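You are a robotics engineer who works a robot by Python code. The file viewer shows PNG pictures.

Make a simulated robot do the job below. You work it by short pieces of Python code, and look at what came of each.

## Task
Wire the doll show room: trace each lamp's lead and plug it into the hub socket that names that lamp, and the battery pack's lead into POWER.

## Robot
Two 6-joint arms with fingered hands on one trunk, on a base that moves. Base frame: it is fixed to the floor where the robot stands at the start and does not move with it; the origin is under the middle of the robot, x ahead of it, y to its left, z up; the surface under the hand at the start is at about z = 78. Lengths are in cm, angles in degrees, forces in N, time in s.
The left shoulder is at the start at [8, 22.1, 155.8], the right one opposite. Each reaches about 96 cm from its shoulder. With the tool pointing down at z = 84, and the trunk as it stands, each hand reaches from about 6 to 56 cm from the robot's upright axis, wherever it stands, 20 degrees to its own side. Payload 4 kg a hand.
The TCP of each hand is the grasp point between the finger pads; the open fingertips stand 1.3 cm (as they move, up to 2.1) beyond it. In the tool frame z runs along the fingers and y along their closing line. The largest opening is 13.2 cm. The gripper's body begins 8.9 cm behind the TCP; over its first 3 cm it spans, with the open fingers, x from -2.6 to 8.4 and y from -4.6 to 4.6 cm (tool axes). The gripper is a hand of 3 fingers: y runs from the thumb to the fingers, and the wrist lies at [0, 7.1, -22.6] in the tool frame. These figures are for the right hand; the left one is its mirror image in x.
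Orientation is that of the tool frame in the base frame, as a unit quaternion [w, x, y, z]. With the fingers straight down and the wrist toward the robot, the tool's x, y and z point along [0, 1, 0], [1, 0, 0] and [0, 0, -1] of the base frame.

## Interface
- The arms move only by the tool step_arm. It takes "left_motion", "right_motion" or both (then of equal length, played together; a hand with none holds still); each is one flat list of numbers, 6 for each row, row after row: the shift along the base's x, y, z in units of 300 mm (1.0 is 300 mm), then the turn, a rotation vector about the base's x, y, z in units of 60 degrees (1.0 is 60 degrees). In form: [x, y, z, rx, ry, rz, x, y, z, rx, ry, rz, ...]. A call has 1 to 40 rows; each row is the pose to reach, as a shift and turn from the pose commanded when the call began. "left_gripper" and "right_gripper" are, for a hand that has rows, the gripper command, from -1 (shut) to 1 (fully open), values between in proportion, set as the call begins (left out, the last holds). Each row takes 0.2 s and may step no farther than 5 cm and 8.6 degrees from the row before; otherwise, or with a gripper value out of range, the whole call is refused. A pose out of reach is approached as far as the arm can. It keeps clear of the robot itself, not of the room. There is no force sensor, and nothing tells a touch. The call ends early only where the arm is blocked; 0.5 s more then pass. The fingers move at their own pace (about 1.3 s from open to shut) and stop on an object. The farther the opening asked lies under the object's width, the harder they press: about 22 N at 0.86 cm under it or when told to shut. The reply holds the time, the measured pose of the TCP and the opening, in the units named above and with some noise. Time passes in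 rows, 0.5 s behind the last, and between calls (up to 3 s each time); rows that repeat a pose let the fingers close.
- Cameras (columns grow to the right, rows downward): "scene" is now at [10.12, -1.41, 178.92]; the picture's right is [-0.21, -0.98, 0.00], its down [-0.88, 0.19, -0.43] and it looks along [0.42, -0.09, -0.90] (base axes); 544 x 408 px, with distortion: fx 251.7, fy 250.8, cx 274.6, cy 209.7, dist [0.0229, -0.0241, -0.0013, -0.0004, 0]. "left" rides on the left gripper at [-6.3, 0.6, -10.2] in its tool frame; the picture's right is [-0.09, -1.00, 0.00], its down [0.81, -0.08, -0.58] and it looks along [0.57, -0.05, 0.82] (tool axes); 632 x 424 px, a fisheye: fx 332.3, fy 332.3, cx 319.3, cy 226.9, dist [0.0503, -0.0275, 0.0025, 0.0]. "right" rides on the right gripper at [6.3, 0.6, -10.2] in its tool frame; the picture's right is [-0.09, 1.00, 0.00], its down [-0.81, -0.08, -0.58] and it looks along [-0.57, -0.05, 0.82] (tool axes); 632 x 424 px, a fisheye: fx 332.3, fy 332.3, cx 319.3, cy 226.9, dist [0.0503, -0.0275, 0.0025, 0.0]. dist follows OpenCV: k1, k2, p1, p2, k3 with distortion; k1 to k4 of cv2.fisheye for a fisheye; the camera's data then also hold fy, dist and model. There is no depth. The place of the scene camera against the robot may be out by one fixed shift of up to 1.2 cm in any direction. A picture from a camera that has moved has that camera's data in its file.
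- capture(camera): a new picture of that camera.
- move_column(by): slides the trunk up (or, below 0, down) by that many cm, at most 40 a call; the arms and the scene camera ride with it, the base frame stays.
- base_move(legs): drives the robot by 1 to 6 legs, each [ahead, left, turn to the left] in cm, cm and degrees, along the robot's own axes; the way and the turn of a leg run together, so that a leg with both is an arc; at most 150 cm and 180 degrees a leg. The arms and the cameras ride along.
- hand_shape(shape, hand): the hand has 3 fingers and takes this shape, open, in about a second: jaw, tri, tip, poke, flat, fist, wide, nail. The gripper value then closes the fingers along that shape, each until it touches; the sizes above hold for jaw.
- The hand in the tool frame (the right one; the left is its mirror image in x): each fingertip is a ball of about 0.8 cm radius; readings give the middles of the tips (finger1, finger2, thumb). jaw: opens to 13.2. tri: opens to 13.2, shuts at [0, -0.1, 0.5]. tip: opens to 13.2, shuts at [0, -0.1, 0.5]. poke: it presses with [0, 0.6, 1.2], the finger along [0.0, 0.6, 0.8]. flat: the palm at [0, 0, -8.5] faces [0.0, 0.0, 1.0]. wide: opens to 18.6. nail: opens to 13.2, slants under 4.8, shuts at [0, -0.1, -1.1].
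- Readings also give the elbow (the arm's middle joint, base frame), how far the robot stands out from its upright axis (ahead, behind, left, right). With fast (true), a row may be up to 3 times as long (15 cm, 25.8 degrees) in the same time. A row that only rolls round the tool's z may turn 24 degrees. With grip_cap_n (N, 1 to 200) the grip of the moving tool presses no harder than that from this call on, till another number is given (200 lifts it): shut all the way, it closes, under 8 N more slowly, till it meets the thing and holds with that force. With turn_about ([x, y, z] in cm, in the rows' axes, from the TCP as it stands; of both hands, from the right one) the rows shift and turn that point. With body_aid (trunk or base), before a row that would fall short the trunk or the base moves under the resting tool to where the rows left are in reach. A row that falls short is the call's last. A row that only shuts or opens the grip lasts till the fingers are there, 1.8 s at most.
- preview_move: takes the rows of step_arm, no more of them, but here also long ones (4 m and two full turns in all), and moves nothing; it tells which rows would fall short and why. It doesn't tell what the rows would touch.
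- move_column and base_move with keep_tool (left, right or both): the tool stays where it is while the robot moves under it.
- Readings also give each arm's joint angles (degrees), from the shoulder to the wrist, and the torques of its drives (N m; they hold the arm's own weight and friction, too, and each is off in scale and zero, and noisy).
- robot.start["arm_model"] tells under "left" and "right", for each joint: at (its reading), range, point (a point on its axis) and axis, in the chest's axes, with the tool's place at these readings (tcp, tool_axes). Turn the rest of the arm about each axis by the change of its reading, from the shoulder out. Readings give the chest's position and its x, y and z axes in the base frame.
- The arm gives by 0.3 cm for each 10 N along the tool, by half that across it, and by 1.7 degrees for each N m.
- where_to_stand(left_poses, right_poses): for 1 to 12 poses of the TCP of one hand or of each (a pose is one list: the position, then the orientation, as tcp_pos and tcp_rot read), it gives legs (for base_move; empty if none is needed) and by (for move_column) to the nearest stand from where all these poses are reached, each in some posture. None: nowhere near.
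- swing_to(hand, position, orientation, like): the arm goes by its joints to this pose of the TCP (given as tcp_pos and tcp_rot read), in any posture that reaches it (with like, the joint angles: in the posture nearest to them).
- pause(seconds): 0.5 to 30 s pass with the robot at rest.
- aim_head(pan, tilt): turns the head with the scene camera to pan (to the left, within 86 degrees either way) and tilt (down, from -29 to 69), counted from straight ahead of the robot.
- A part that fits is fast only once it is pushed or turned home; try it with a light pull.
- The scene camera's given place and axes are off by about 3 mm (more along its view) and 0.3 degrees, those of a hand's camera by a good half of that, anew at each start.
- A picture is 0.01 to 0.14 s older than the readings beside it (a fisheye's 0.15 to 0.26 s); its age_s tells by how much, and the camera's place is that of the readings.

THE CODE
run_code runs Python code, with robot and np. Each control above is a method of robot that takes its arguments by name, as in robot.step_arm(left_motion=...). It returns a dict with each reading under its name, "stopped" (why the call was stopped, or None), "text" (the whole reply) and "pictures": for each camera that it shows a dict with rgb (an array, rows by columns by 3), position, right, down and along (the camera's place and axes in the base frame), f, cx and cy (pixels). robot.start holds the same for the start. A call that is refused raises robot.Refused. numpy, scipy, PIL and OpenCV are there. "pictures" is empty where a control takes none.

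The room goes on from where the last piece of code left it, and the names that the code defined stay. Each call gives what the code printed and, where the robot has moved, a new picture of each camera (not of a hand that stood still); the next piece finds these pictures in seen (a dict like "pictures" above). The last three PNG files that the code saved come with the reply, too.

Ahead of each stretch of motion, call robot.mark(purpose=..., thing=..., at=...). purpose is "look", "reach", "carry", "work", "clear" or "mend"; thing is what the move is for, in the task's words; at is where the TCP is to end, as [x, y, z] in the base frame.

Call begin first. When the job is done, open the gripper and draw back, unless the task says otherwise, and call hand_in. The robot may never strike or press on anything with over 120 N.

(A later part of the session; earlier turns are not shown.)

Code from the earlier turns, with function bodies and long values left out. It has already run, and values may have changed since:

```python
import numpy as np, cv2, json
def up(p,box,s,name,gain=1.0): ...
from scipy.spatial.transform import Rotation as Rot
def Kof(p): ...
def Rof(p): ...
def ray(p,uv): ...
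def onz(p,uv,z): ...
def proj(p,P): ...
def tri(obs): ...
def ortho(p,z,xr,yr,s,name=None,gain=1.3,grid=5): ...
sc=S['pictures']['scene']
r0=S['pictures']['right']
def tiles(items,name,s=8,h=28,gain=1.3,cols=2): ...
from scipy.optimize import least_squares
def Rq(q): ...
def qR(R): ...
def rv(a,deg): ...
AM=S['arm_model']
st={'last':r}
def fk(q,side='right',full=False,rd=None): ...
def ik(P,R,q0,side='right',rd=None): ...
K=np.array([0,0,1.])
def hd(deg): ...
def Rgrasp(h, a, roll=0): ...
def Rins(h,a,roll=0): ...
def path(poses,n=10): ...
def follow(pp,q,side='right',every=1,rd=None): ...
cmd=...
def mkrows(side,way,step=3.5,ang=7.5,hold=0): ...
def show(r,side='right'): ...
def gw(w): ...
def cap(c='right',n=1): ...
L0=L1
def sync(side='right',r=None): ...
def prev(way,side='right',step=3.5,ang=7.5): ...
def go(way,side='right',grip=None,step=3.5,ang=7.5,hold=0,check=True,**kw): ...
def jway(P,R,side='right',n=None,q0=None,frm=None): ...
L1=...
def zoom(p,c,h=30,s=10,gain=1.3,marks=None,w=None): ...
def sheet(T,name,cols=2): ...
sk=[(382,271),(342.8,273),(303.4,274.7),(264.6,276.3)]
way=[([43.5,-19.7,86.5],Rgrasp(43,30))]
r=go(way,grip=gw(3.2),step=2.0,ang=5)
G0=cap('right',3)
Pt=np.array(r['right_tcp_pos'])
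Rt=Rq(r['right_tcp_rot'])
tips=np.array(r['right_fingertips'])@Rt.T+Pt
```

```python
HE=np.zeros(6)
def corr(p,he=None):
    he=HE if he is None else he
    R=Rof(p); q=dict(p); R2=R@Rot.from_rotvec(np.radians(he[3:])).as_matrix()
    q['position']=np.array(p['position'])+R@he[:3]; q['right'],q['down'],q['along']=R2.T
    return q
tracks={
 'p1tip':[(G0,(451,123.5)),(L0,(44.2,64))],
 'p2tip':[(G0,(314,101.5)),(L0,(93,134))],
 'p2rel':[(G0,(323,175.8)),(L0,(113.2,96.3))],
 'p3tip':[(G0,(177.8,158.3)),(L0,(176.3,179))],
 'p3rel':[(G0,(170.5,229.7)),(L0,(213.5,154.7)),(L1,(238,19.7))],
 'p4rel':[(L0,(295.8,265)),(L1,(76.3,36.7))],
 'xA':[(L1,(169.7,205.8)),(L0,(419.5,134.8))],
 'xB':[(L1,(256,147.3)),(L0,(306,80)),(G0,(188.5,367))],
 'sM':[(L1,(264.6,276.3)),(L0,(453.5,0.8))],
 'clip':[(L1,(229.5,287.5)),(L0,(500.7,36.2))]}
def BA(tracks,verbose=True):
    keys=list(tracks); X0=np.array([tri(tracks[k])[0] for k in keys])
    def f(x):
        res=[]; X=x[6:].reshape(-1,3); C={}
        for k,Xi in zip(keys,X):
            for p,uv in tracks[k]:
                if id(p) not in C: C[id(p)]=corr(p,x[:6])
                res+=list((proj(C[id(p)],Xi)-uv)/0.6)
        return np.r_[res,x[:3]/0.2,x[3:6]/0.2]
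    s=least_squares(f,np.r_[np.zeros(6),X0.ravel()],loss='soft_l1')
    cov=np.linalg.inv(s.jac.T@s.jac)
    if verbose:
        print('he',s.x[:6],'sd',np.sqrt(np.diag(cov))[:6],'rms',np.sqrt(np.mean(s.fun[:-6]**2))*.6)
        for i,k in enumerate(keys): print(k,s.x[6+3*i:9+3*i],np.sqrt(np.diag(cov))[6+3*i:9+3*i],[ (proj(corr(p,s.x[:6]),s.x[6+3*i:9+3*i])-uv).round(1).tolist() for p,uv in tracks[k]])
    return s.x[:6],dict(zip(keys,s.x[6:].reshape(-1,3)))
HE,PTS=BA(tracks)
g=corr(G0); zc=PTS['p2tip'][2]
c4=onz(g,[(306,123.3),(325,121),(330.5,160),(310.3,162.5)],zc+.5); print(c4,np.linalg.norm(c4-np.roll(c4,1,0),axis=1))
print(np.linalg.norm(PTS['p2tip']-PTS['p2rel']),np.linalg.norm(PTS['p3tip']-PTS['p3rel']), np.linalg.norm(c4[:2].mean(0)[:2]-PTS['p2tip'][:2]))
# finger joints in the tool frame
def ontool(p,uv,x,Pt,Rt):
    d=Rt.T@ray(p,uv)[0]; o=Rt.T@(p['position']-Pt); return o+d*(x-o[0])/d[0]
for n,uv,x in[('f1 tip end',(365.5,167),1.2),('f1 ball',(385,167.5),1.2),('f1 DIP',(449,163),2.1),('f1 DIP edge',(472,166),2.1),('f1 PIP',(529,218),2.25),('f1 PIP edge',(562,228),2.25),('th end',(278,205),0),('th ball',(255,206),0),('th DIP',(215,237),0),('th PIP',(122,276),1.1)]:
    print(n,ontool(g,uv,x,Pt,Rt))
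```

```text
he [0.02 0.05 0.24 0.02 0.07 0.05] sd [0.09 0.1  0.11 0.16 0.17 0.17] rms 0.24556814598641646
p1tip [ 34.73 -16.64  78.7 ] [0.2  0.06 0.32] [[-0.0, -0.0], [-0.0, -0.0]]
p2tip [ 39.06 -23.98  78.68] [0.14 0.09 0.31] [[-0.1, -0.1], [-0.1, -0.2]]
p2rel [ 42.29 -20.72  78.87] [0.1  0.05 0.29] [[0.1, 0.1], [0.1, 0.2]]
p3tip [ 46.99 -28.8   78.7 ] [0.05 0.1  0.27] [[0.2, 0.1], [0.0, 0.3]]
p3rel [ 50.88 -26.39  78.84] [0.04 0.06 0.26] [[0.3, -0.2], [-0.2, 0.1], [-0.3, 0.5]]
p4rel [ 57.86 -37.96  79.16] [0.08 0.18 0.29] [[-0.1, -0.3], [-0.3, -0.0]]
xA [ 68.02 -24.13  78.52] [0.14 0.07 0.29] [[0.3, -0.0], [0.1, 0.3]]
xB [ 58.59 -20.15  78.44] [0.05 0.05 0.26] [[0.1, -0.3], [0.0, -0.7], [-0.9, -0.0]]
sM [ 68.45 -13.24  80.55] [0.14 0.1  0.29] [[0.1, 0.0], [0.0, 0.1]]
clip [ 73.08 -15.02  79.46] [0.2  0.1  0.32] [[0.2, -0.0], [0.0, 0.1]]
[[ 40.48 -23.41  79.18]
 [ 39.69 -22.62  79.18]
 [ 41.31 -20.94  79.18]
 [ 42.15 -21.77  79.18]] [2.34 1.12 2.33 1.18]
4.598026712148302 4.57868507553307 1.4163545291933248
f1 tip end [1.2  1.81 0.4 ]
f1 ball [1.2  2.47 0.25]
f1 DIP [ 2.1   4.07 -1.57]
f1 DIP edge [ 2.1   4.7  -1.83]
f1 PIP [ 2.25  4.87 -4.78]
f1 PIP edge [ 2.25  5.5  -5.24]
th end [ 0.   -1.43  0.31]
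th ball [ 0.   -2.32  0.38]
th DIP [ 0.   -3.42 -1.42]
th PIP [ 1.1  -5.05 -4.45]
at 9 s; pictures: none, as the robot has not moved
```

```python
U=hd(39.0); W=np.cross(U,K)
def uw(P): P=np.array(P); return np.stack([P@U,P@W,P[...,2]],-1)
def xyz(u,w,z): return U*u+W*w+K*z
sc2=cap('scene',6)
sheet([zoom(sc2,(365,255),h=70,w=70,s=6,gain=1.6),zoom(sc2,(270,110),h=70,w=70,s=6,gain=1.6)],'a.png',2)
sheet([zoom(L0,(230,320),h=60,w=90,s=5,gain=1.6),zoom(G0,(200,40),h=60,w=90,s=5,gain=1.6)],'b.png',1)
def Rpick(h,a=5,dl=8,lean=0):
    # h heading pin->lead; camera on the lead side; returns tool rotation
    s=hd(h); yp=np.cross(s,K)   # yp: to the right
    R=np.stack([s,yp,-K],1)@rv([0,0,1],-dl)
    return rv(s,-lean)@rv(yp,-a)@R
def Rput(h,a=5,dl=8):
    s=hd(h); yp=np.cross(s,K); return rv(yp,90)@Rpick(h,a,dl)
print(Rpick(0),Rput(0),Rpick(0,0,0,10),sep='\n')
plugs={'mirror':([36.3,-15.2],33),'battery':([41.5,-21.5],45),'floor':([49.9,-27],32),'ceiling':([57.1,-38.9],49)}
socks={'ceiling':([61.45,-4.6],25),'battery':([63.8,-7.5],39),'floor':([66.1,-10.4],52),'mirror':([68.45,-13.25],52)}
for dz in(0,-12,-18):
    rd=dict(r); rd['chest position']=list(np.array(r['chest position'])+[0,0,dz]); print('trunk',dz)
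    for k,(p,h) in plugs.items():
        q,e=ik(np.r_[p,79.3],Rpick(h),[0,10,0,70,30,-90,50],rd=rd); pts=fk(q,full=True,rd=rd)[2]
        q2,e2=ik(np.r_[socks[k][0],82.6],Rput(socks[k][1]),[0,10,0,70,-60,-70,50],rd=rd); pts2=fk(q2,full=True,rd=rd)[2]
        print(k,q.round(0),round(e,1),uw(pts[5]).round(0),'| put',q2.round(0),round(e2,1),uw(pts2[5]).round(0),'elbow',uw(pts2[3]).round(0))
```

```text
[[ 0.99  0.14 -0.09]
 [ 0.14 -0.99  0.  ]
 [-0.09 -0.01 -1.  ]]
[[ 0.09  0.01  1.  ]
 [ 0.14 -0.99  0.  ]
 [ 0.99  0.14 -0.09]]
[[ 1.    0.    0.  ]
 [ 0.   -0.98 -0.17]
 [ 0.    0.17 -0.98]]
trunk 0
mirror [ -4.   1.   0.  66.  29. -97.  51.] 0.0 [ 21.  42. 102.] | put [ 12.  32.   0.  12.  72. -80. -46.] 13.2 [20. 56. 99.] elbow [  7.  40. 126.]
battery [   3.   12.    0.   52.   18. -101.   33.] 0.0 [ 22.  49. 102.] | put [  5.  26.   0.  12.  87. -71. -50.] 8.5 [20. 48. 95.] elbow [  7.  36. 124.]
floor [ 11.  36.   0.  12.  21. -84.  32.] 0.8 [ 23.  59. 102.] | put [ 10.  30.   0.  12.  73. -79. -47.] 11.8 [20. 54. 98.] elbow [  7.  39. 125.]
ceiling [ 19.  41.   0.  12.   6. -86.  14.] 6.9 [ 20.  67. 106.] | put [ -4.  22.   0.  12. 108. -61. -57.] 5.8 [20. 41. 92.] elbow [  7.  32. 123.]
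trunk -12
mirror [  -4.   -5.    0.   94.   32. -115.   62.] 0.0 [ 21.  42. 102.] | put [ 13.  37.   0.  12.  72. -89. -44.] 5.8 [22. 61. 91.] elbow [  8.  42. 116.]
battery [   2.    4.    0.   82.   21. -118.   42.] 2.4 [ 22.  48. 100.] | put [  7.  31.   0.  12.  87. -80. -49.] 0.4 [22. 53. 86.] elbow [  8.  38. 114.]
floor [  11.   19.    0.   64.   24. -117.   45.] 0.0 [ 24.  60. 102.] | put [ 11.  35.   0.  12.  74. -89. -45.] 4.3 [23. 59. 90.] elbow [  8.  41. 115.]
ceiling [  19.   49.    0.   12.    6. -101.   15.] 0.7 [ 24.  72. 102.] | put [ -3.   9.   0.  48.  98. -62. -36.] 0.0 [21. 44. 86.] elbow [  0.  28. 107.]
trunk -18
mirror [  -6.   -7.    0.  104.   35. -118.   69.] 2.4 [ 20.  40. 101.] | put [ 14.  40.   0.  12.  73. -94. -42.] 2.4 [23. 63. 88.] elbow [  9.  44. 112.]
battery [   0.   -1.    0.   93.   23. -118.   47.] 6.6 [21. 46. 98.] | put [  7.  15.   0.  52.  83. -83. -26.] 0.0 [22. 53. 86.] elbow [  2.  32. 103.]
floor [  10.   17.    0.   72.   26. -118.   50.] 4.1 [25. 59. 99.] | put [ 12.  38.   0.  12.  74. -94. -44.] 0.8 [24. 61. 86.] elbow [  9.  42. 111.]
ceiling [  19.   42.    0.   35.    6. -118.   17.] 0.8 [ 24.  73. 101.] | put [ -3.   2.   0.  68.  90. -61. -20.] 0.0 [21. 44. 86.] elbow [ -4.  25. 101.]
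at 9 s; pictures: a.png, b.png
```

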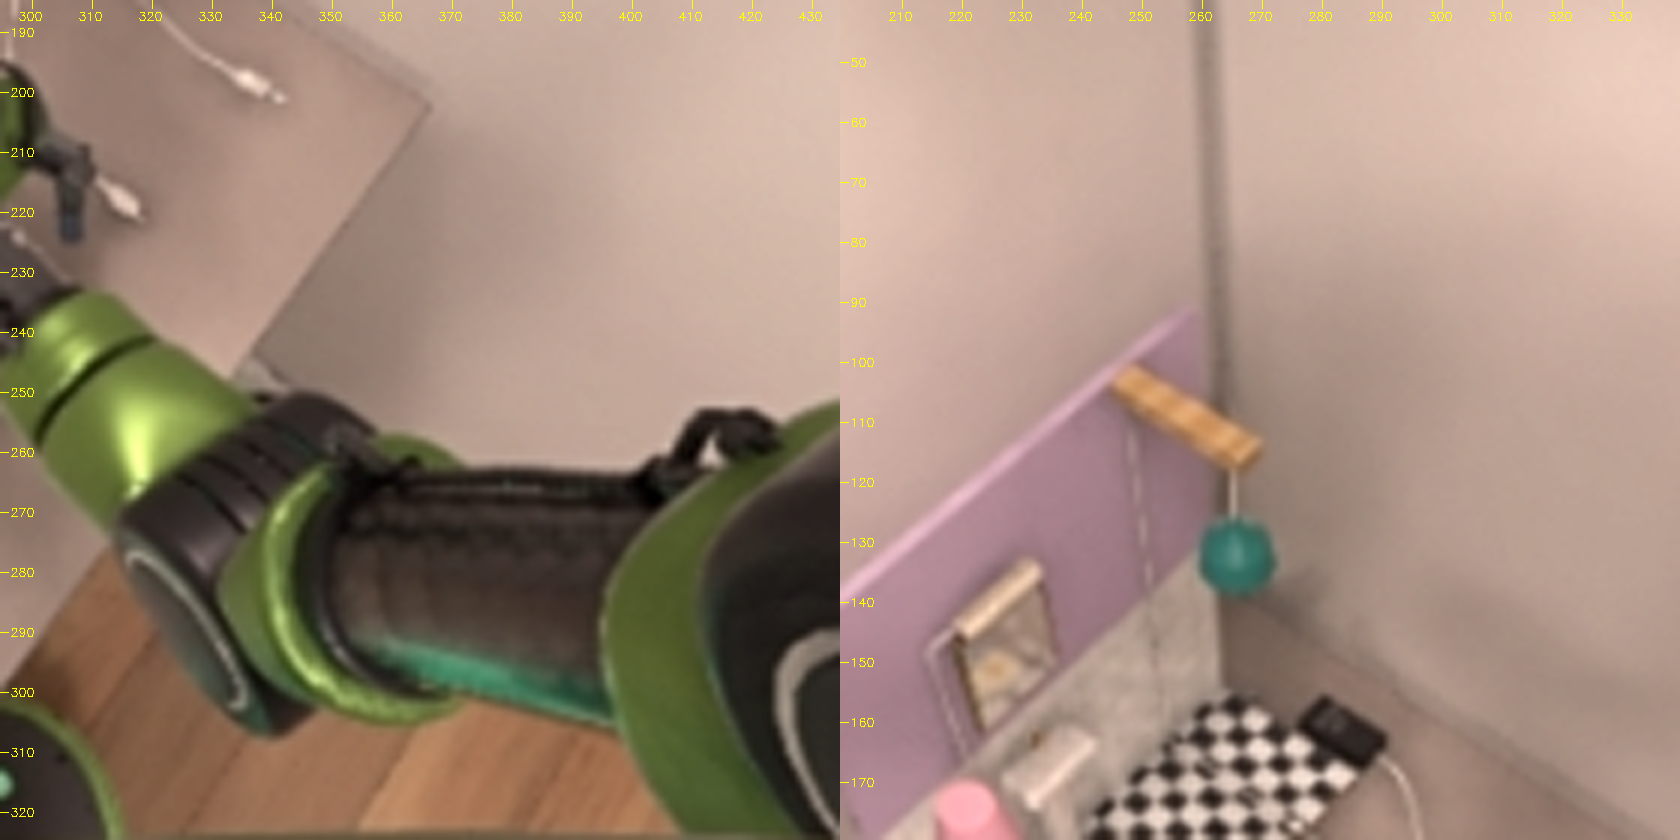

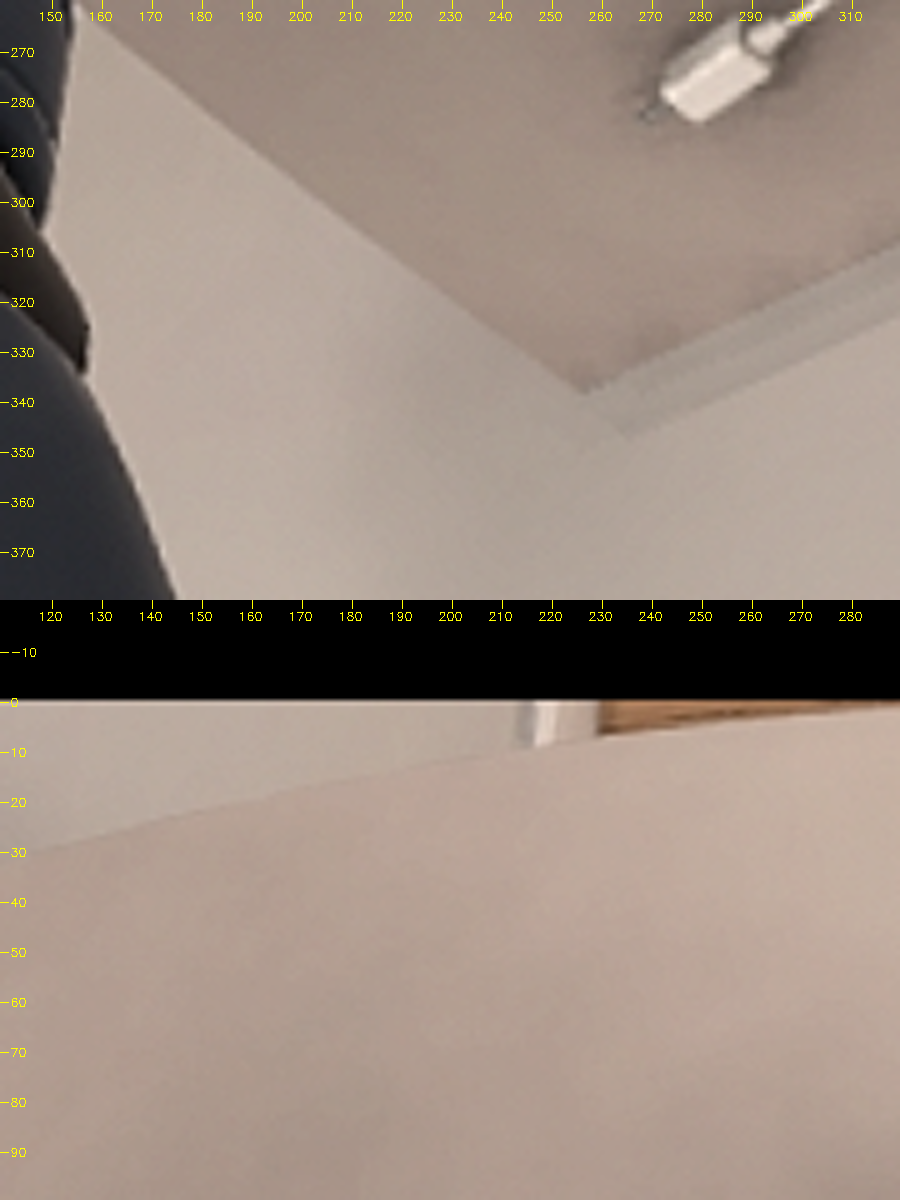

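```python
print('table corner',uw(onz(corr(L0),(256.5,338),78.1)),uw(onz(corr(L0),(264.5,347),78.1)),'edge',uw(onz(corr(L0),(289,309),78.1)))
print('baseboard foot',uw(onz(corr(G0),(229,4),0)),[uw(onz(corr(G0),(217,4),z)) for z in(8,10)],[uw(onz(corr(G0),(213.5,4),z)) for z in(8,10)])
print('scene foot',uw(onz(sc,[(150+915/5,80+850/5),(150+1100/5,80+985/5)],0)))
def marg(q):
    rg=np.array(AM['right']['range'],float); rg[3,0]=25
    m=np.minimum(q-rg[:,0],rg[:,1]-q); m[2]=999; return m.min()
import time; t0=time.time()
plugs['ceiling2']=(xyz(21,59,0)[:2],39)
res=[]
for du in(0,-10):
  for dw in(10,20,30):
    for dz in(-12,-16,-20):
        rd=dict(r); rd['chest position']=list(np.array(r['chest position'])+xyz(du,dw,dz)); ms=[]
        for k,(p,h) in plugs.items():
            q,e=ik(np.r_[p,79.3],Rpick(h),[0,10,0,70,30,-90,50],rd=rd); ms.append(marg(q)-10*e)
        for k,(p,h) in socks.items():
            q,e=ik(np.r_[p,82.6],Rput(h),[0,10,0,70,80,-70,-30],rd=rd); ms.append(marg(q)-10*e)
        print(du,dw,dz,np.round(ms))
print(time.time()-t0)
```

```text
table corner [ 7.83 73.61 78.1 ] [ 7.25 75.76 78.1 ] edge [15.27 71.58 78.1 ]
baseboard foot [-45.01  75.54   0.  ] [array([-40.32,  76.8 ,   8.  ]), array([-38.96,  76.03,  10.  ])] [array([-40.53,  77.98,   8.  ]), array([-39.17,  77.19,  10.  ])]
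scene foot [[  7.19  76.04   0.  ]
 [-23.52  75.82   0.  ]]
0 10 -12 [  9.  -7.  -2. -13. -14.  34.  21. -19. -32.]
0 10 -16 [  4. -32. -25. -46. -45.  46.  36.  17.   3.]
0 10 -20 [ -1. -55. -51. -78. -74.  57.  42.  23.  20.]
0 20 -12 [ 22.   5.   3. -31.  -7.  38.  32.  18.  11.]
0 20 -16 [ 17.  -0.  -2. -61. -34.  50.  45.  34.  29.]
0 20 -20 [ 11. -14. -22. -90. -59.  56.  55.  33.  29.]
0 30 -12 [ 34.  16.  13. -20.   2.   9.  36.  29.  26.]
0 30 -16 [ 29.  11.   8. -47.  -3.  21.  48.  42.  40.]
0 30 -20 [ 24.   6.   3. -72. -26.  42.  58.  47.  42.]
-10 10 -12 [ 12.   1.   6.  -3.   4.   5. -27. -60. -72.]
-10 10 -16 [  7. -11.   0.  -2.  -3.  26.   9. -36. -48.]
-10 10 -20 [  2. -37. -16. -28. -33.  39.  27.  -8. -25.]
-10 20 -12 [ 21.   7.   9.  -1.   3.  13.  -0. -34. -42.]
-10 20 -16 [ 16.   2.   4. -25.  -3.  31.  24.   1. -17.]
-10 20 -20 [ 11.  -3.  -1. -56. -30.  43.  37.  23.  17.]
-10 30 -12 [ 31.  16.  16.  -1.   7.   9.   9. -18. -23.]
-10 30 -16 [ 26.  11.  11. -22.   2.  25.  28.  18.  14.]
-10 30 -20 [ 21.   6.   6. -49.  -5.  41.  41.  33.  30.]
9.822301626205444
at 9 s; pictures: none, as the robot has not moved
```

```python
cen=xyz(-18.5,32,0); print(cen)
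T=[]
for p in(sc,corr(L0),corr(G0)):
    im=ortho(p,0,(-70,60),(-110,20),4,None,gain=1.6,grid=20)
    cv2.circle(im,(int((20-cen[1])*4),int((60-cen[0])*4)),int(31*4),(255,0,0),1); cv2.circle(im,(80,240),int(29*4),(0,255,0),1); T.append(im)
sheet(T,'a.png',3)
up(L0,(0,100,200,424),3,'b.png',1.8)
```

```text
[  5.76 -36.51   0.  ]
at 9 s; pictures: a.png, b.png
```

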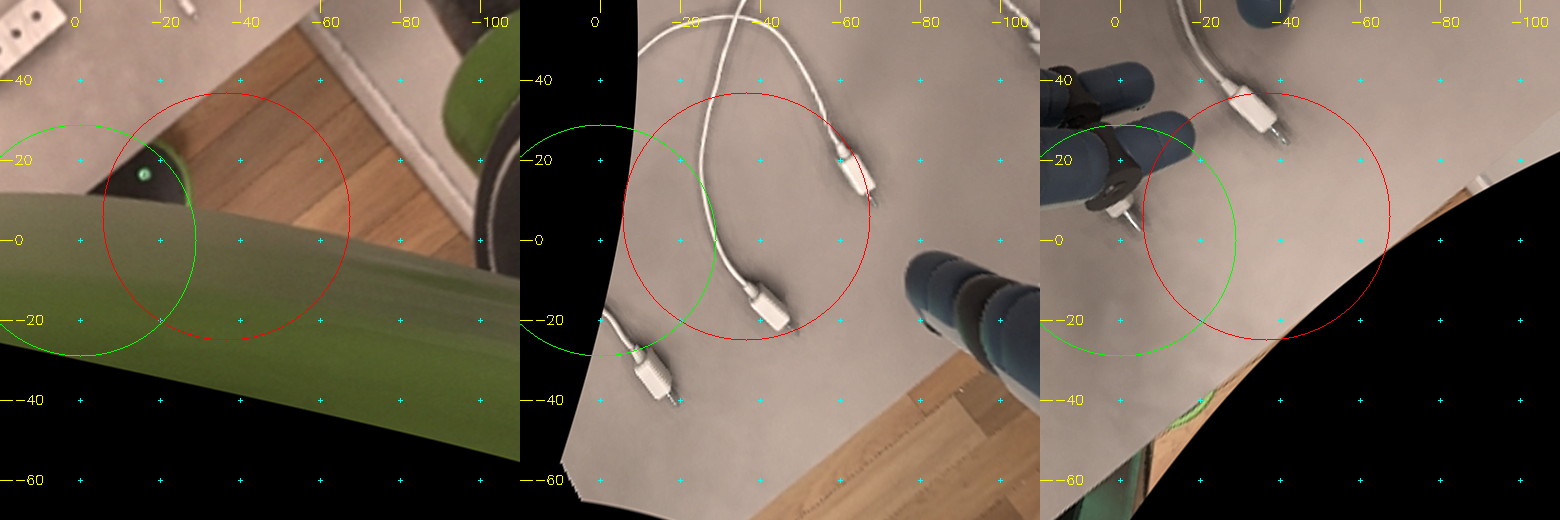

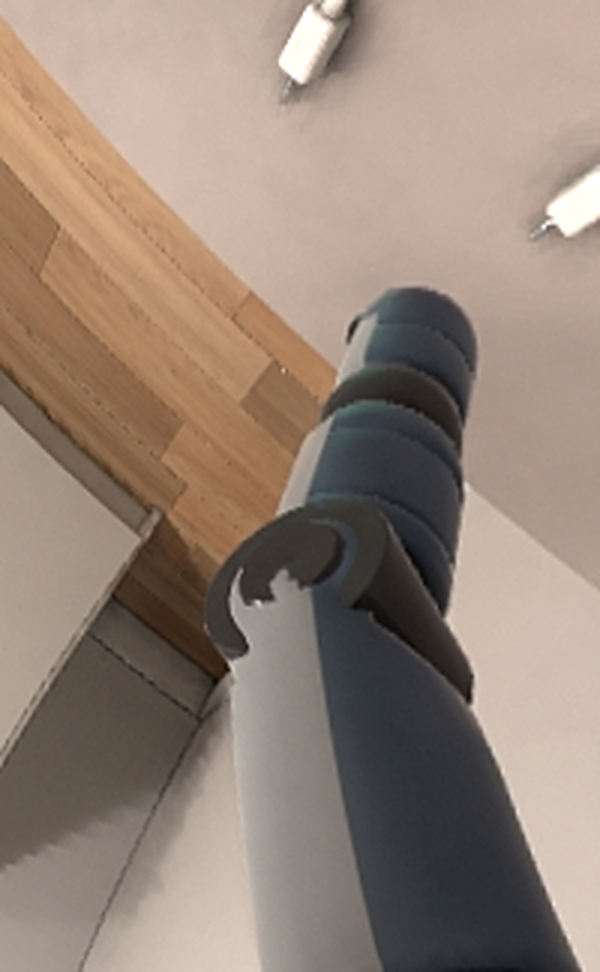

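```python
def stand(u,w,z,h=39):
    rd=dict(r); C=rv(K,h); rd['chest position']=list(xyz(u,w,155.8+z)+C@[0.4,0,0]); rd['chest axes']=(C@np.array(r['chest axes']).T).T.tolist(); return rd
def Rpick2(h,a=5,dl=8):
    s=hd(h); yp=np.cross(s,K); R=np.stack([-s,-yp,-K],1)@rv([0,0,1],dl); return rv(yp,-a)@R
print(Rpick2(0))
plugs['ceiling2']=(xyz(21,59.5,0)[:2],39)
for (u,w,z) in[(-18.5,32,-14),(-18.5,32,-12),(-17,30,-13),(-20,33,-14),(-18,35,-13)]:
    rd=stand(u,w,z); ms=[]
    for k,(p,h) in plugs.items():
        q,e=ik(np.r_[p,79.3],Rpick(h),[0,10,0,70,30,-90,50],rd=rd); ms.append(marg(q)-10*e)
    for k,(p,h) in socks.items():
        q,e=ik(np.r_[p,82.6],Rput(h),[0,10,0,70,80,-70,-30],rd=rd); ms.append(marg(q)-10*e)
    q,e=ik(np.r_[plugs['ceiling'][0],79.3],Rpick2(49),[0,10,0,70,-30,-90,-100],rd=rd)
    q2,e2=ik(*cmd['right'],r['right_joint angles'],rd=rd)
    print((u,w,z),np.round(ms),q.round(),round(e,1),q2.round(),round(e2,1))
for q in([0,15,0,77,0,-103,0],[0,0,0,125,0,-103,0],[0,-10,0,130,0,-100,0]):
    p,R,pts=fk(q,'left',True); print(q,p,pts[5],pts[3],uw(fk(q,'left',rd=stand(-18.5,32,-13))[0]))
```

```text
[[-0.99  0.14 -0.09]
 [ 0.14  0.99  0.  ]
 [ 0.09 -0.01 -1.  ]]
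(-18.5, 32, -14) [ 32.  16.  13. -23.   2.   8.  37.  31.  29.] [   8.   -9.    0.  101.  -41.  -89. -102.] 0.0 [ -22.   14.    0.   77.  -36. -118.  -97.] 6.4
(-18.5, 32, -12) [ 35.  18.  15. -10.   5.   4.  30.  24.  21.] [   8.   -8.    0.   97.  -41.  -86. -100.] 0.0 [ -22.   14.    0.   73.  -35. -118.  -94.] 4.9
(-17, 30, -13) [ 32.  15.  12. -24.   1.  13.  37.  30.  27.] [  12.  -10.    0.  100.  -41.  -85. -104.] 0.0 [ -20.    9.    0.   82.  -37. -118.  -98.] 5.6
(-20, 33, -14) [ 32.  16.  14. -18.   3.   5.  34.  28.  26.] [   6.   -7.    0.   99.  -41.  -90. -101.] 0.0 [ -23.   18.    0.   70.  -35. -118.  -95.] 6.0
(-18, 35, -13) [ 36.  20.  17. -10.   6.  -8.  35.  30.  28.] [  3. -10.   0. 100. -41. -91. -97.] 0.0 [ -26.   17.    0.   70.  -32. -118.  -91.] 6.4
[0, 15, 0, 77, 0, -103, 0] [60.34 22.09 94.85] [ 55.56  22.09 118.02] [ 21.25  22.1  120.59] [41.9   9.94 81.84]
[0, 0, 0, 125, 0, -103, 0] [ 58.47  22.09 118.03] [ 41.85  22.1  134.85] [ 11.67  22.1  118.32] [ 40.03   9.94 105.02]
[0, -10, 0, 130, 0, -100, 0] [ 52.63  22.09 114.67] [ 36.6   22.1  132.06] [  5.1   22.09 118.23] [ 34.19   9.94 101.66]
at 9 s; pictures: none, as the robot has not moved
```

```python
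sync('left')
pl,Rl=fk([0,-5,0,122,0,-100,0],'left'); print(pl)
wl=jway(pl,Rl,'left'); 
Pr=np.array([57.1,-38.9,98.0]); 
rows_l,ppl=mkrows('left',wl); n=max(len(rows_l),10)
def resample(side,P,R,n):
    return [(p,R_) for p,R_ in path([cmd[side],(P,R)],n)]
q0=np.array(r['left_joint angles']); q1=np.array([0,-5,0,122,0,-100,0.]); pf,Rf=fk(q0,'left'); d=cmd['left'][0]-pf
wl=[(fk(q0+(q1-q0)*t,'left')[0]+d,fk(q0+(q1-q0)*t,'left')[1]@Rf.T@cmd['left'][1]) for t in np.linspace(0,1,n+1)[1:]]
rows_l,ppl=mkrows('left',wl,step=4.9,ang=8.5); rows_r,ppr=mkrows('right',resample('right',Pr,Rpick2(49),n),step=4.9,ang=8.5)
a=dict(left_motion=[float(x) for x in np.ravel(rows_l)],right_motion=[float(x) for x in np.ravel(rows_r)])
t=robot.preview_move(**a)['text']; print(len(rows_l),len(rows_r),t)
if 'fall short' not in t:
    robot.mark(purpose='reach',thing="ceiling lamp's plug",at=[57.1,-38.9,79.3])
    r=robot.step_arm(**a); cmd['left']=ppl; cmd['right']=ppr; st['last']=r; show(r); show(r,'left')
    C0=cap('right',3)
```

```text
[ 55.66  22.09 112.09]
10 10 every row is in reach
left fingertips at the last pose, as now bent (base frame): [[60.4, 20.9, 117.9], [60.4, 23.3, 117.9], [52.2, 22.1, 105.5]]
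right fingertips at the last pose, as now bent (base frame): [[54.5, -38.0, 97.8], [56.3, -36.5, 97.6], [58.3, -40.6, 97.9]]
t 11.9 stopped None tcp [ 56.94 -38.91  98.26] err [-0.16 -0.01  0.26] rot err [ 0.36 -0.03  0.1 ] w 3.08
 tips [[1.27, 2.41, 0.5], [-1.19, 2.46, 0.54], [-0.02, -2.53, 0.38]] q [12.7, 12.8, 0.0, 84.9, -27.9, -67.5, -141.7] tq [-1.12, 13.42, -0.29, 8.29, -0.36, 0.36, -0.03] chest [0.36, -0.04, 155.79]
t 11.9 stopped None tcp [ 56.01  21.91 111.89] err [-0.07 -0.22 -0.11] rot err [-0.   -0.14  0.17] w 13.2
 tips [[-1.17, 7.39, 0.52], [1.21, 7.45, 0.47], [0.07, -7.46, 0.38]] q [-0.1, -5.1, 0.0, 122.0, 0.1, -99.7, 0.2] tq [-0.53, 4.78, -0.23, 9.61, -0.03, 0.2, -0.09] chest [0.36, -0.04, 155.79]
at 12 s; pictures: scene, right, left
```

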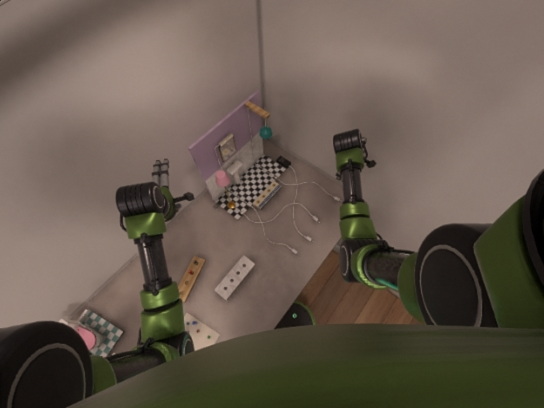

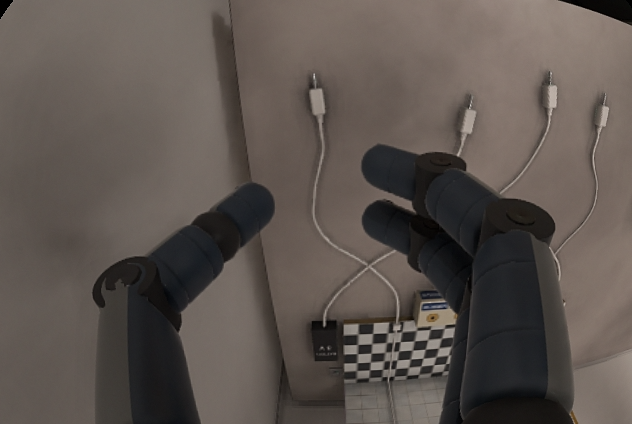

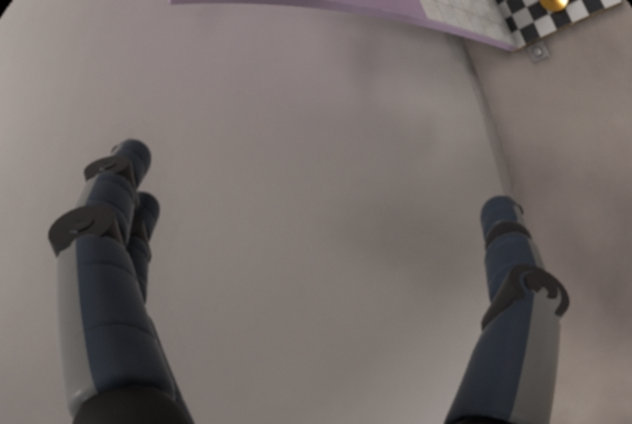

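```python
D=xyz(-19,33,0)-np.array([0.09,0.19,0]); th=np.radians(39)
v=(th/2)/np.sin(th/2)*(rv(K,-19.5)@D); print(v)
r=robot.base_move(legs=[[float(v[0]),float(v[1]),39.0]],keep_tool='right'); st['last']=r
print(r['text']); print(uw(np.r_[r['robot x, y, heading'][:2],0]))
```

```text
[ -7.18 -38.33   0.  ]
time: 20.3
left_tcp_pos: [35.16, 15.15, 111.95]
left_tcp_rot: [0.204, 0.374, 0.794, 0.433]
left_grip_width: 13.2
left_shape: jaw
left_fingertips: [[-1.17, 7.39, 0.52], [1.21, 7.45, 0.47], [0.07, -7.46, 0.38]]
left_joint angles: [-0.1, -5.1, 0.0, 121.9, 0.1, -99.6, 0.1]
left_joint torques: [-0.71, 5.91, 0.19, 9.03, -0.05, 0.28, 0.0]
left_elbow: [-1.53, -14.89, 118.05]
right_tcp_pos: [56.8, -37.98, 98.29]
right_tcp_rot: [-0.038, -0.356, 0.934, -0.02]
right_grip_width: 3.08
right_shape: tip
right_fingertips: [[1.27, 2.41, 0.5], [-1.19, 2.46, 0.54], [-0.02, -2.53, 0.38]]
right_joint angles: [6.0, -8.5, 0.0, 109.2, -41.1, -96.3, -106.4]
right_joint torques: [-0.95, 6.53, -0.37, 7.43, -0.49, -0.06, -0.06]
right_elbow: [24.42, -50.33, 118.12]
trunk travel left (down, up): [-81.1, 2.9]
robot x, y, heading: [6.25, -37.25, 39.4]
stands out: [61.4, 29.0, 29.3, 39.5]
chest position: [5.99, -37.2, 155.75]
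chest axes: [[0.773, 0.6344, -0.0013], [-0.6344, 0.773, 0.0], [0.001, 0.0008, 1.0]]
head pan, tilt: [-12.1, 64.0]
[-18.59  32.88   0.  ]
at 20 s; pictures: scene, right, left
```

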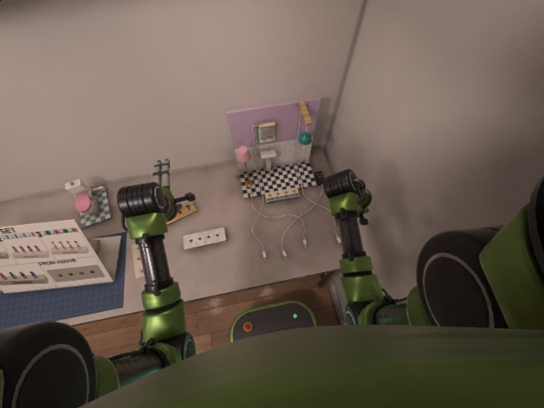

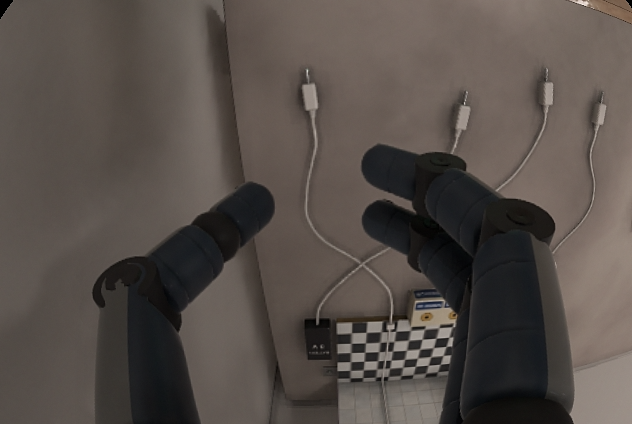

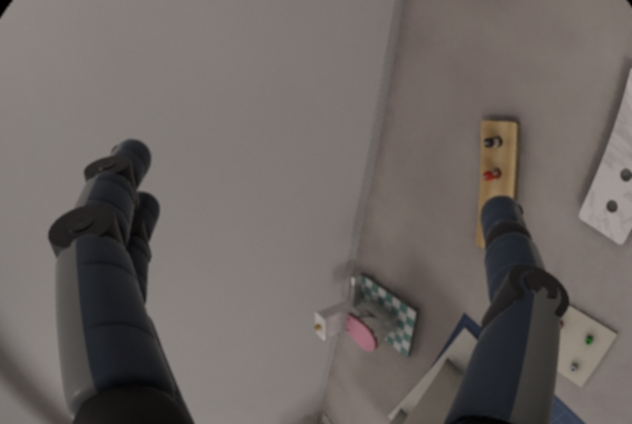

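```python
C1=cap('right',3)
r=robot.move_column(by=-13); st['last']=r; sync('right'); sync('left'); show(r); print(r['left_tcp_pos'])
C2=cap('right',3)
print(proj(corr(C2),[PTS['p4rel'],PTS['p3rel'],PTS['p3tip']]))
def zt(p,X,**k): return zoom(p,proj(corr(p),X),marks=[proj(corr(p),X)],**k)
sheet([zt(C2,PTS['p4rel']+[-1.2,-1.4,0],h=55,w=35,s=8,gain=1.6),zt(C2,(PTS['p3rel']+PTS['p3tip'])/2,h=55,w=35,s=8,gain=1.6)],'a.png',2)
sheet([zt(p,X,h=28,w=18,s=9,gain=1.6) for p in(C0,C1) for X in(PTS['p4rel']+[-1.5,-1.7,0],(PTS['p3rel']+PTS['p3tip'])/2,(PTS['p2rel']+PTS['p2tip'])/2,PTS['p1tip']+[1.9,1.2,0])],'b.png',4)
```

```text
t 22.6 stopped None tcp [ 56.86 -37.98  85.37] err [0. 0. 0.] rot err [0. 0. 0.] w 3.08
 tips [[1.27, 2.41, 0.5], [-1.19, 2.46, 0.54], [-0.02, -2.53, 0.38]] q [6.1, -8.4, 0.0, 109.2, -41.1, -96.4, -106.5] tq [-0.72, 6.69, 0.15, 8.37, -0.46, 0.07, 0.0] chest [6.15, -37.28, 142.82]
[35.05, 15.08, 98.97]
[[313.07 167.24]
 [527.81 192.02]
 [547.81 122.  ]]
at 23 s; pictures: scene, right, left, a.png, b.png
```

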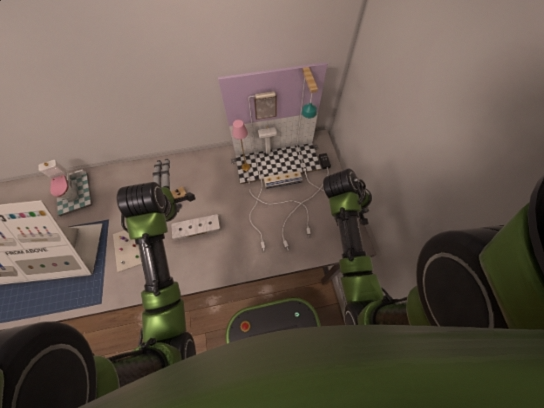

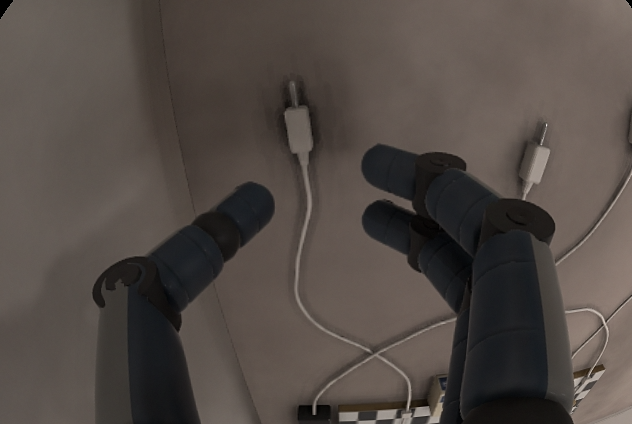

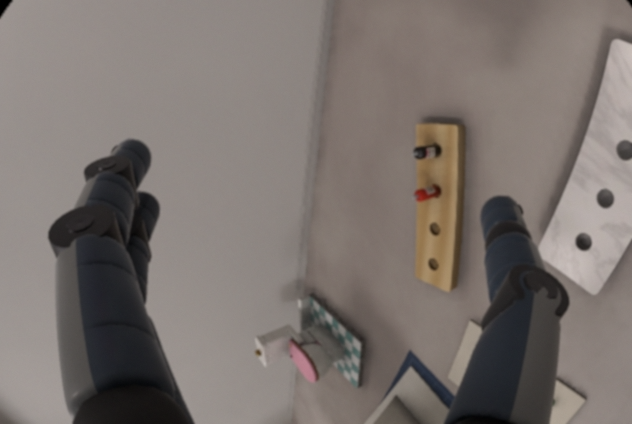

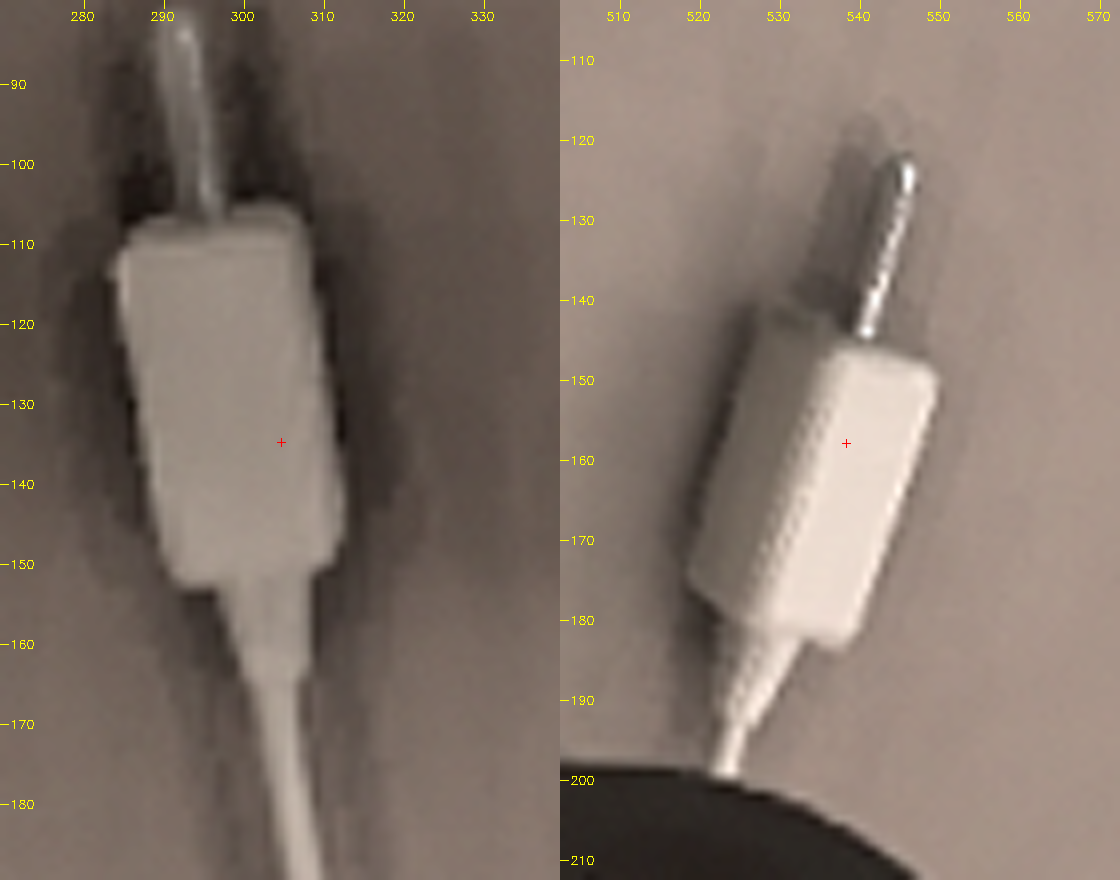

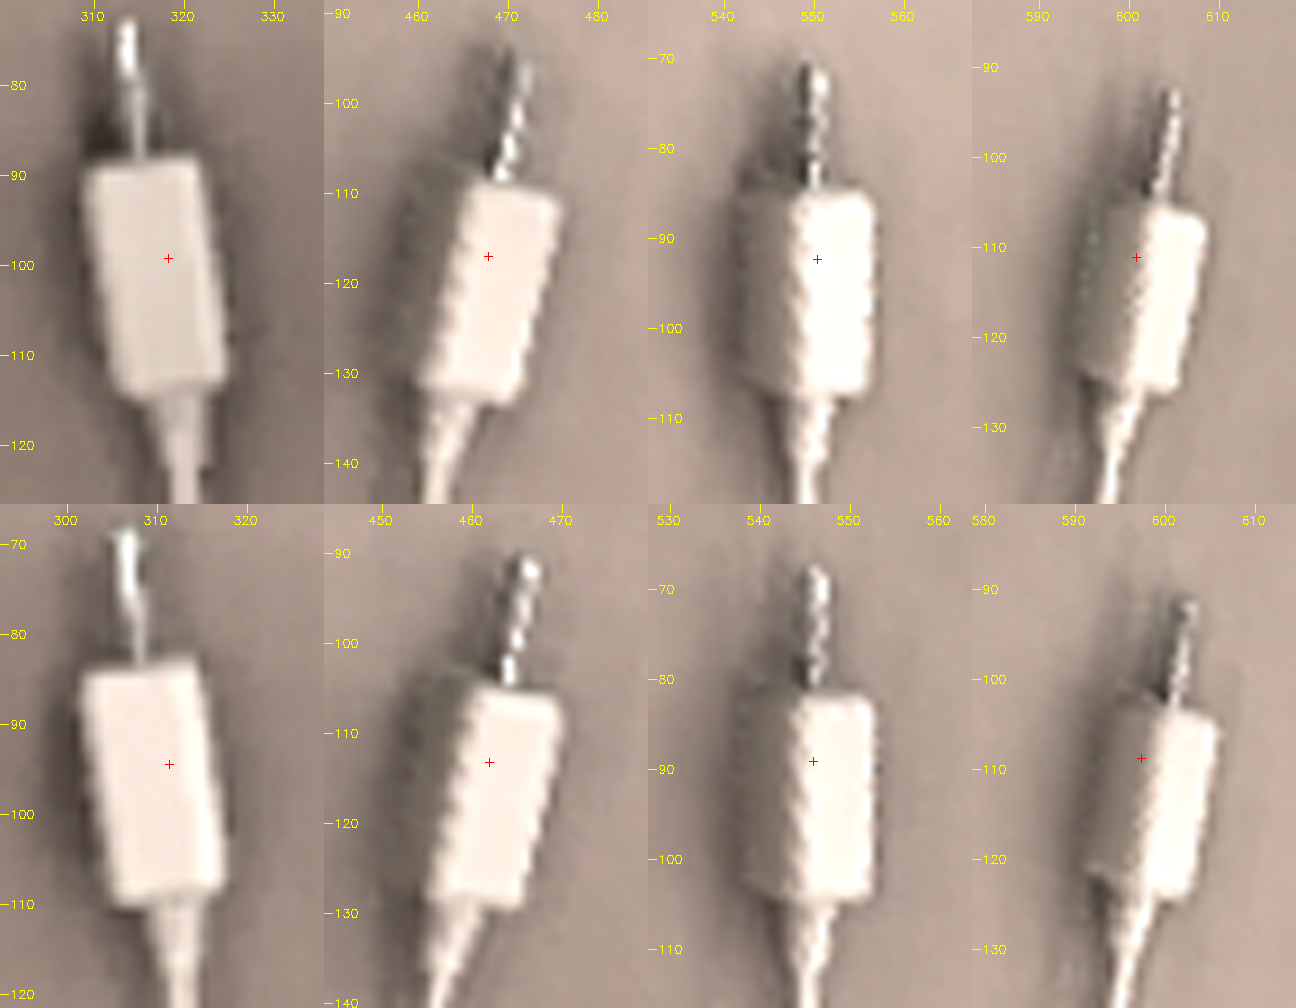

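```python
tracks['p4rel']+=[(C2,(304,164.5)),(C0,(319.7,122)),(C1,(312.7,118))]
tracks['p4tip']=[(C2,(292.3,80.5)),(C0,(313.5,72.5)),(C1,(306.5,67.7)),(G0,(29,152.5))]
tracks['p3tip']+=[(C2,(545.5,121.5)),(C0,(471.5,93.5)),(C1,(466,90))]
tracks['p3rel']+=[(C2,(524.8,194))]
tracks['p2tip']+=[(C0,(550,70.3)),(C1,(546.3,67))]
tracks['p1tip']+=[(C0,(605,92)),(C1,(602.7,90.5))]
HE,PTS=BA(tracks)
LB,HW,LP,LR=2.38,0.6,1.4,0.8
def plug_lines(F,s,t):
    # F: centre of the body's front face, s: axis toward the lead, t: a face normal
    y=np.cross(s,t); L=[]
    c=[(1,1),(1,-1),(-1,-1),(-1,1),(1,1)]
    for a in(0,LB): L.append([F+s*a+HW*(t*i+y*j) for i,j in c])
    for i,j in c[:4]: L.append([F+s*a+HW*(t*i+y*j) for a in(0,LB)])
    L.append([F-s*LP,F]); L.append([F+s*LB,F+s*(LB+LR)])
    return [np.array(l) for l in L]
def ov(p,F,s,t,h=60,w=45,sc=7,gain=1.6,extra=[]):
    g=corr(p); return zoom(p,proj(g,F+s*0.9),h=h,w=w,s=sc,gain=gain,marks=[proj(g,l) for l in plug_lines(F,s,t)]+[proj(g,e) for e in extra])
def flat_plug(p,tip,rel,z):
    a,b=onz(corr(p),[tip,rel],z); s=(b-a)/np.linalg.norm(b-a); F=(a+s*LP+b-s*(LB+LR))/2
    print('len',np.linalg.norm(b-a).round(2),'F',F,'heading',np.degrees(np.arctan2(s[1],s[0])).round(1)); return F,s
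F4,s4=flat_plug(C2,(292.3,80.5),(304,164.5),78.7)
sheet([ov(C2,F4,s4,K),ov(C0,F4,s4,K),ov(L0,F4,s4,K),ov(G0,F4,s4,K)],'a.png',2)
```

```text
he [ 0.19 -0.06  0.28  0.03 -0.09 -0.25] sd [0.06 0.07 0.09 0.1  0.09 0.11] rms 0.4500119957384735
p1tip [ 34.5  -16.64  78.46] [0.09 0.06 0.15] [[-0.0, 0.1], [0.1, 0.0], [0.8, 0.3], [-0.3, -0.7]]
p2tip [ 38.92 -24.02  78.48] [0.06 0.05 0.13] [[-0.3, 0.2], [-0.3, -0.3], [0.5, -0.2], [-0.3, -0.2]]
p2rel [ 42.13 -20.73  78.58] [0.06 0.05 0.17] [[0.0, 0.0], [0.0, 0.0]]
p3tip [ 46.91 -28.87  78.46] [0.04 0.04 0.11] [[0.3, 0.0], [-0.3, 0.3], [0.1, 0.3], [-0.2, 0.2], [-0.5, -0.2]]
p3rel [ 50.88 -26.41  78.59] [0.03 0.04 0.12] [[0.1, 0.2], [-0.1, 0.0], [-0.5, 1.1], [0.3, -1.1]]
p4rel [ 58.01 -38.31  78.63] [0.04 0.03 0.12] [[0.8, -0.0], [-0.2, -0.4], [0.7, -0.1], [-0.3, 0.5], [-0.2, -0.2]]
xA [ 68.11 -24.08  78.26] [0.11 0.07 0.19] [[0.6, -0.0], [0.1, 0.5]]
xB [ 58.62 -20.1   78.18] [0.04 0.04 0.16] [[0.2, 0.1], [-0.0, -0.8], [-1.2, -0.4]]
sM [ 68.53 -13.12  80.27] [0.11 0.06 0.19] [[0.0, 0.0], [0.0, 0.0]]
clip [ 73.13 -14.9   79.25] [0.16 0.06 0.22] [[0.2, -0.0], [0.0, 0.2]]
p4tip [ 54.66 -41.45  78.74] [0.05 0.04 0.14] [[0.5, 0.3], [-0.7, 0.1], [-0.4, 0.1], [0.1, -1.9]]
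len 4.58 F [ 55.69 -40.52  78.7 ] heading 43.0
at 23 s; pictures: a.png
```

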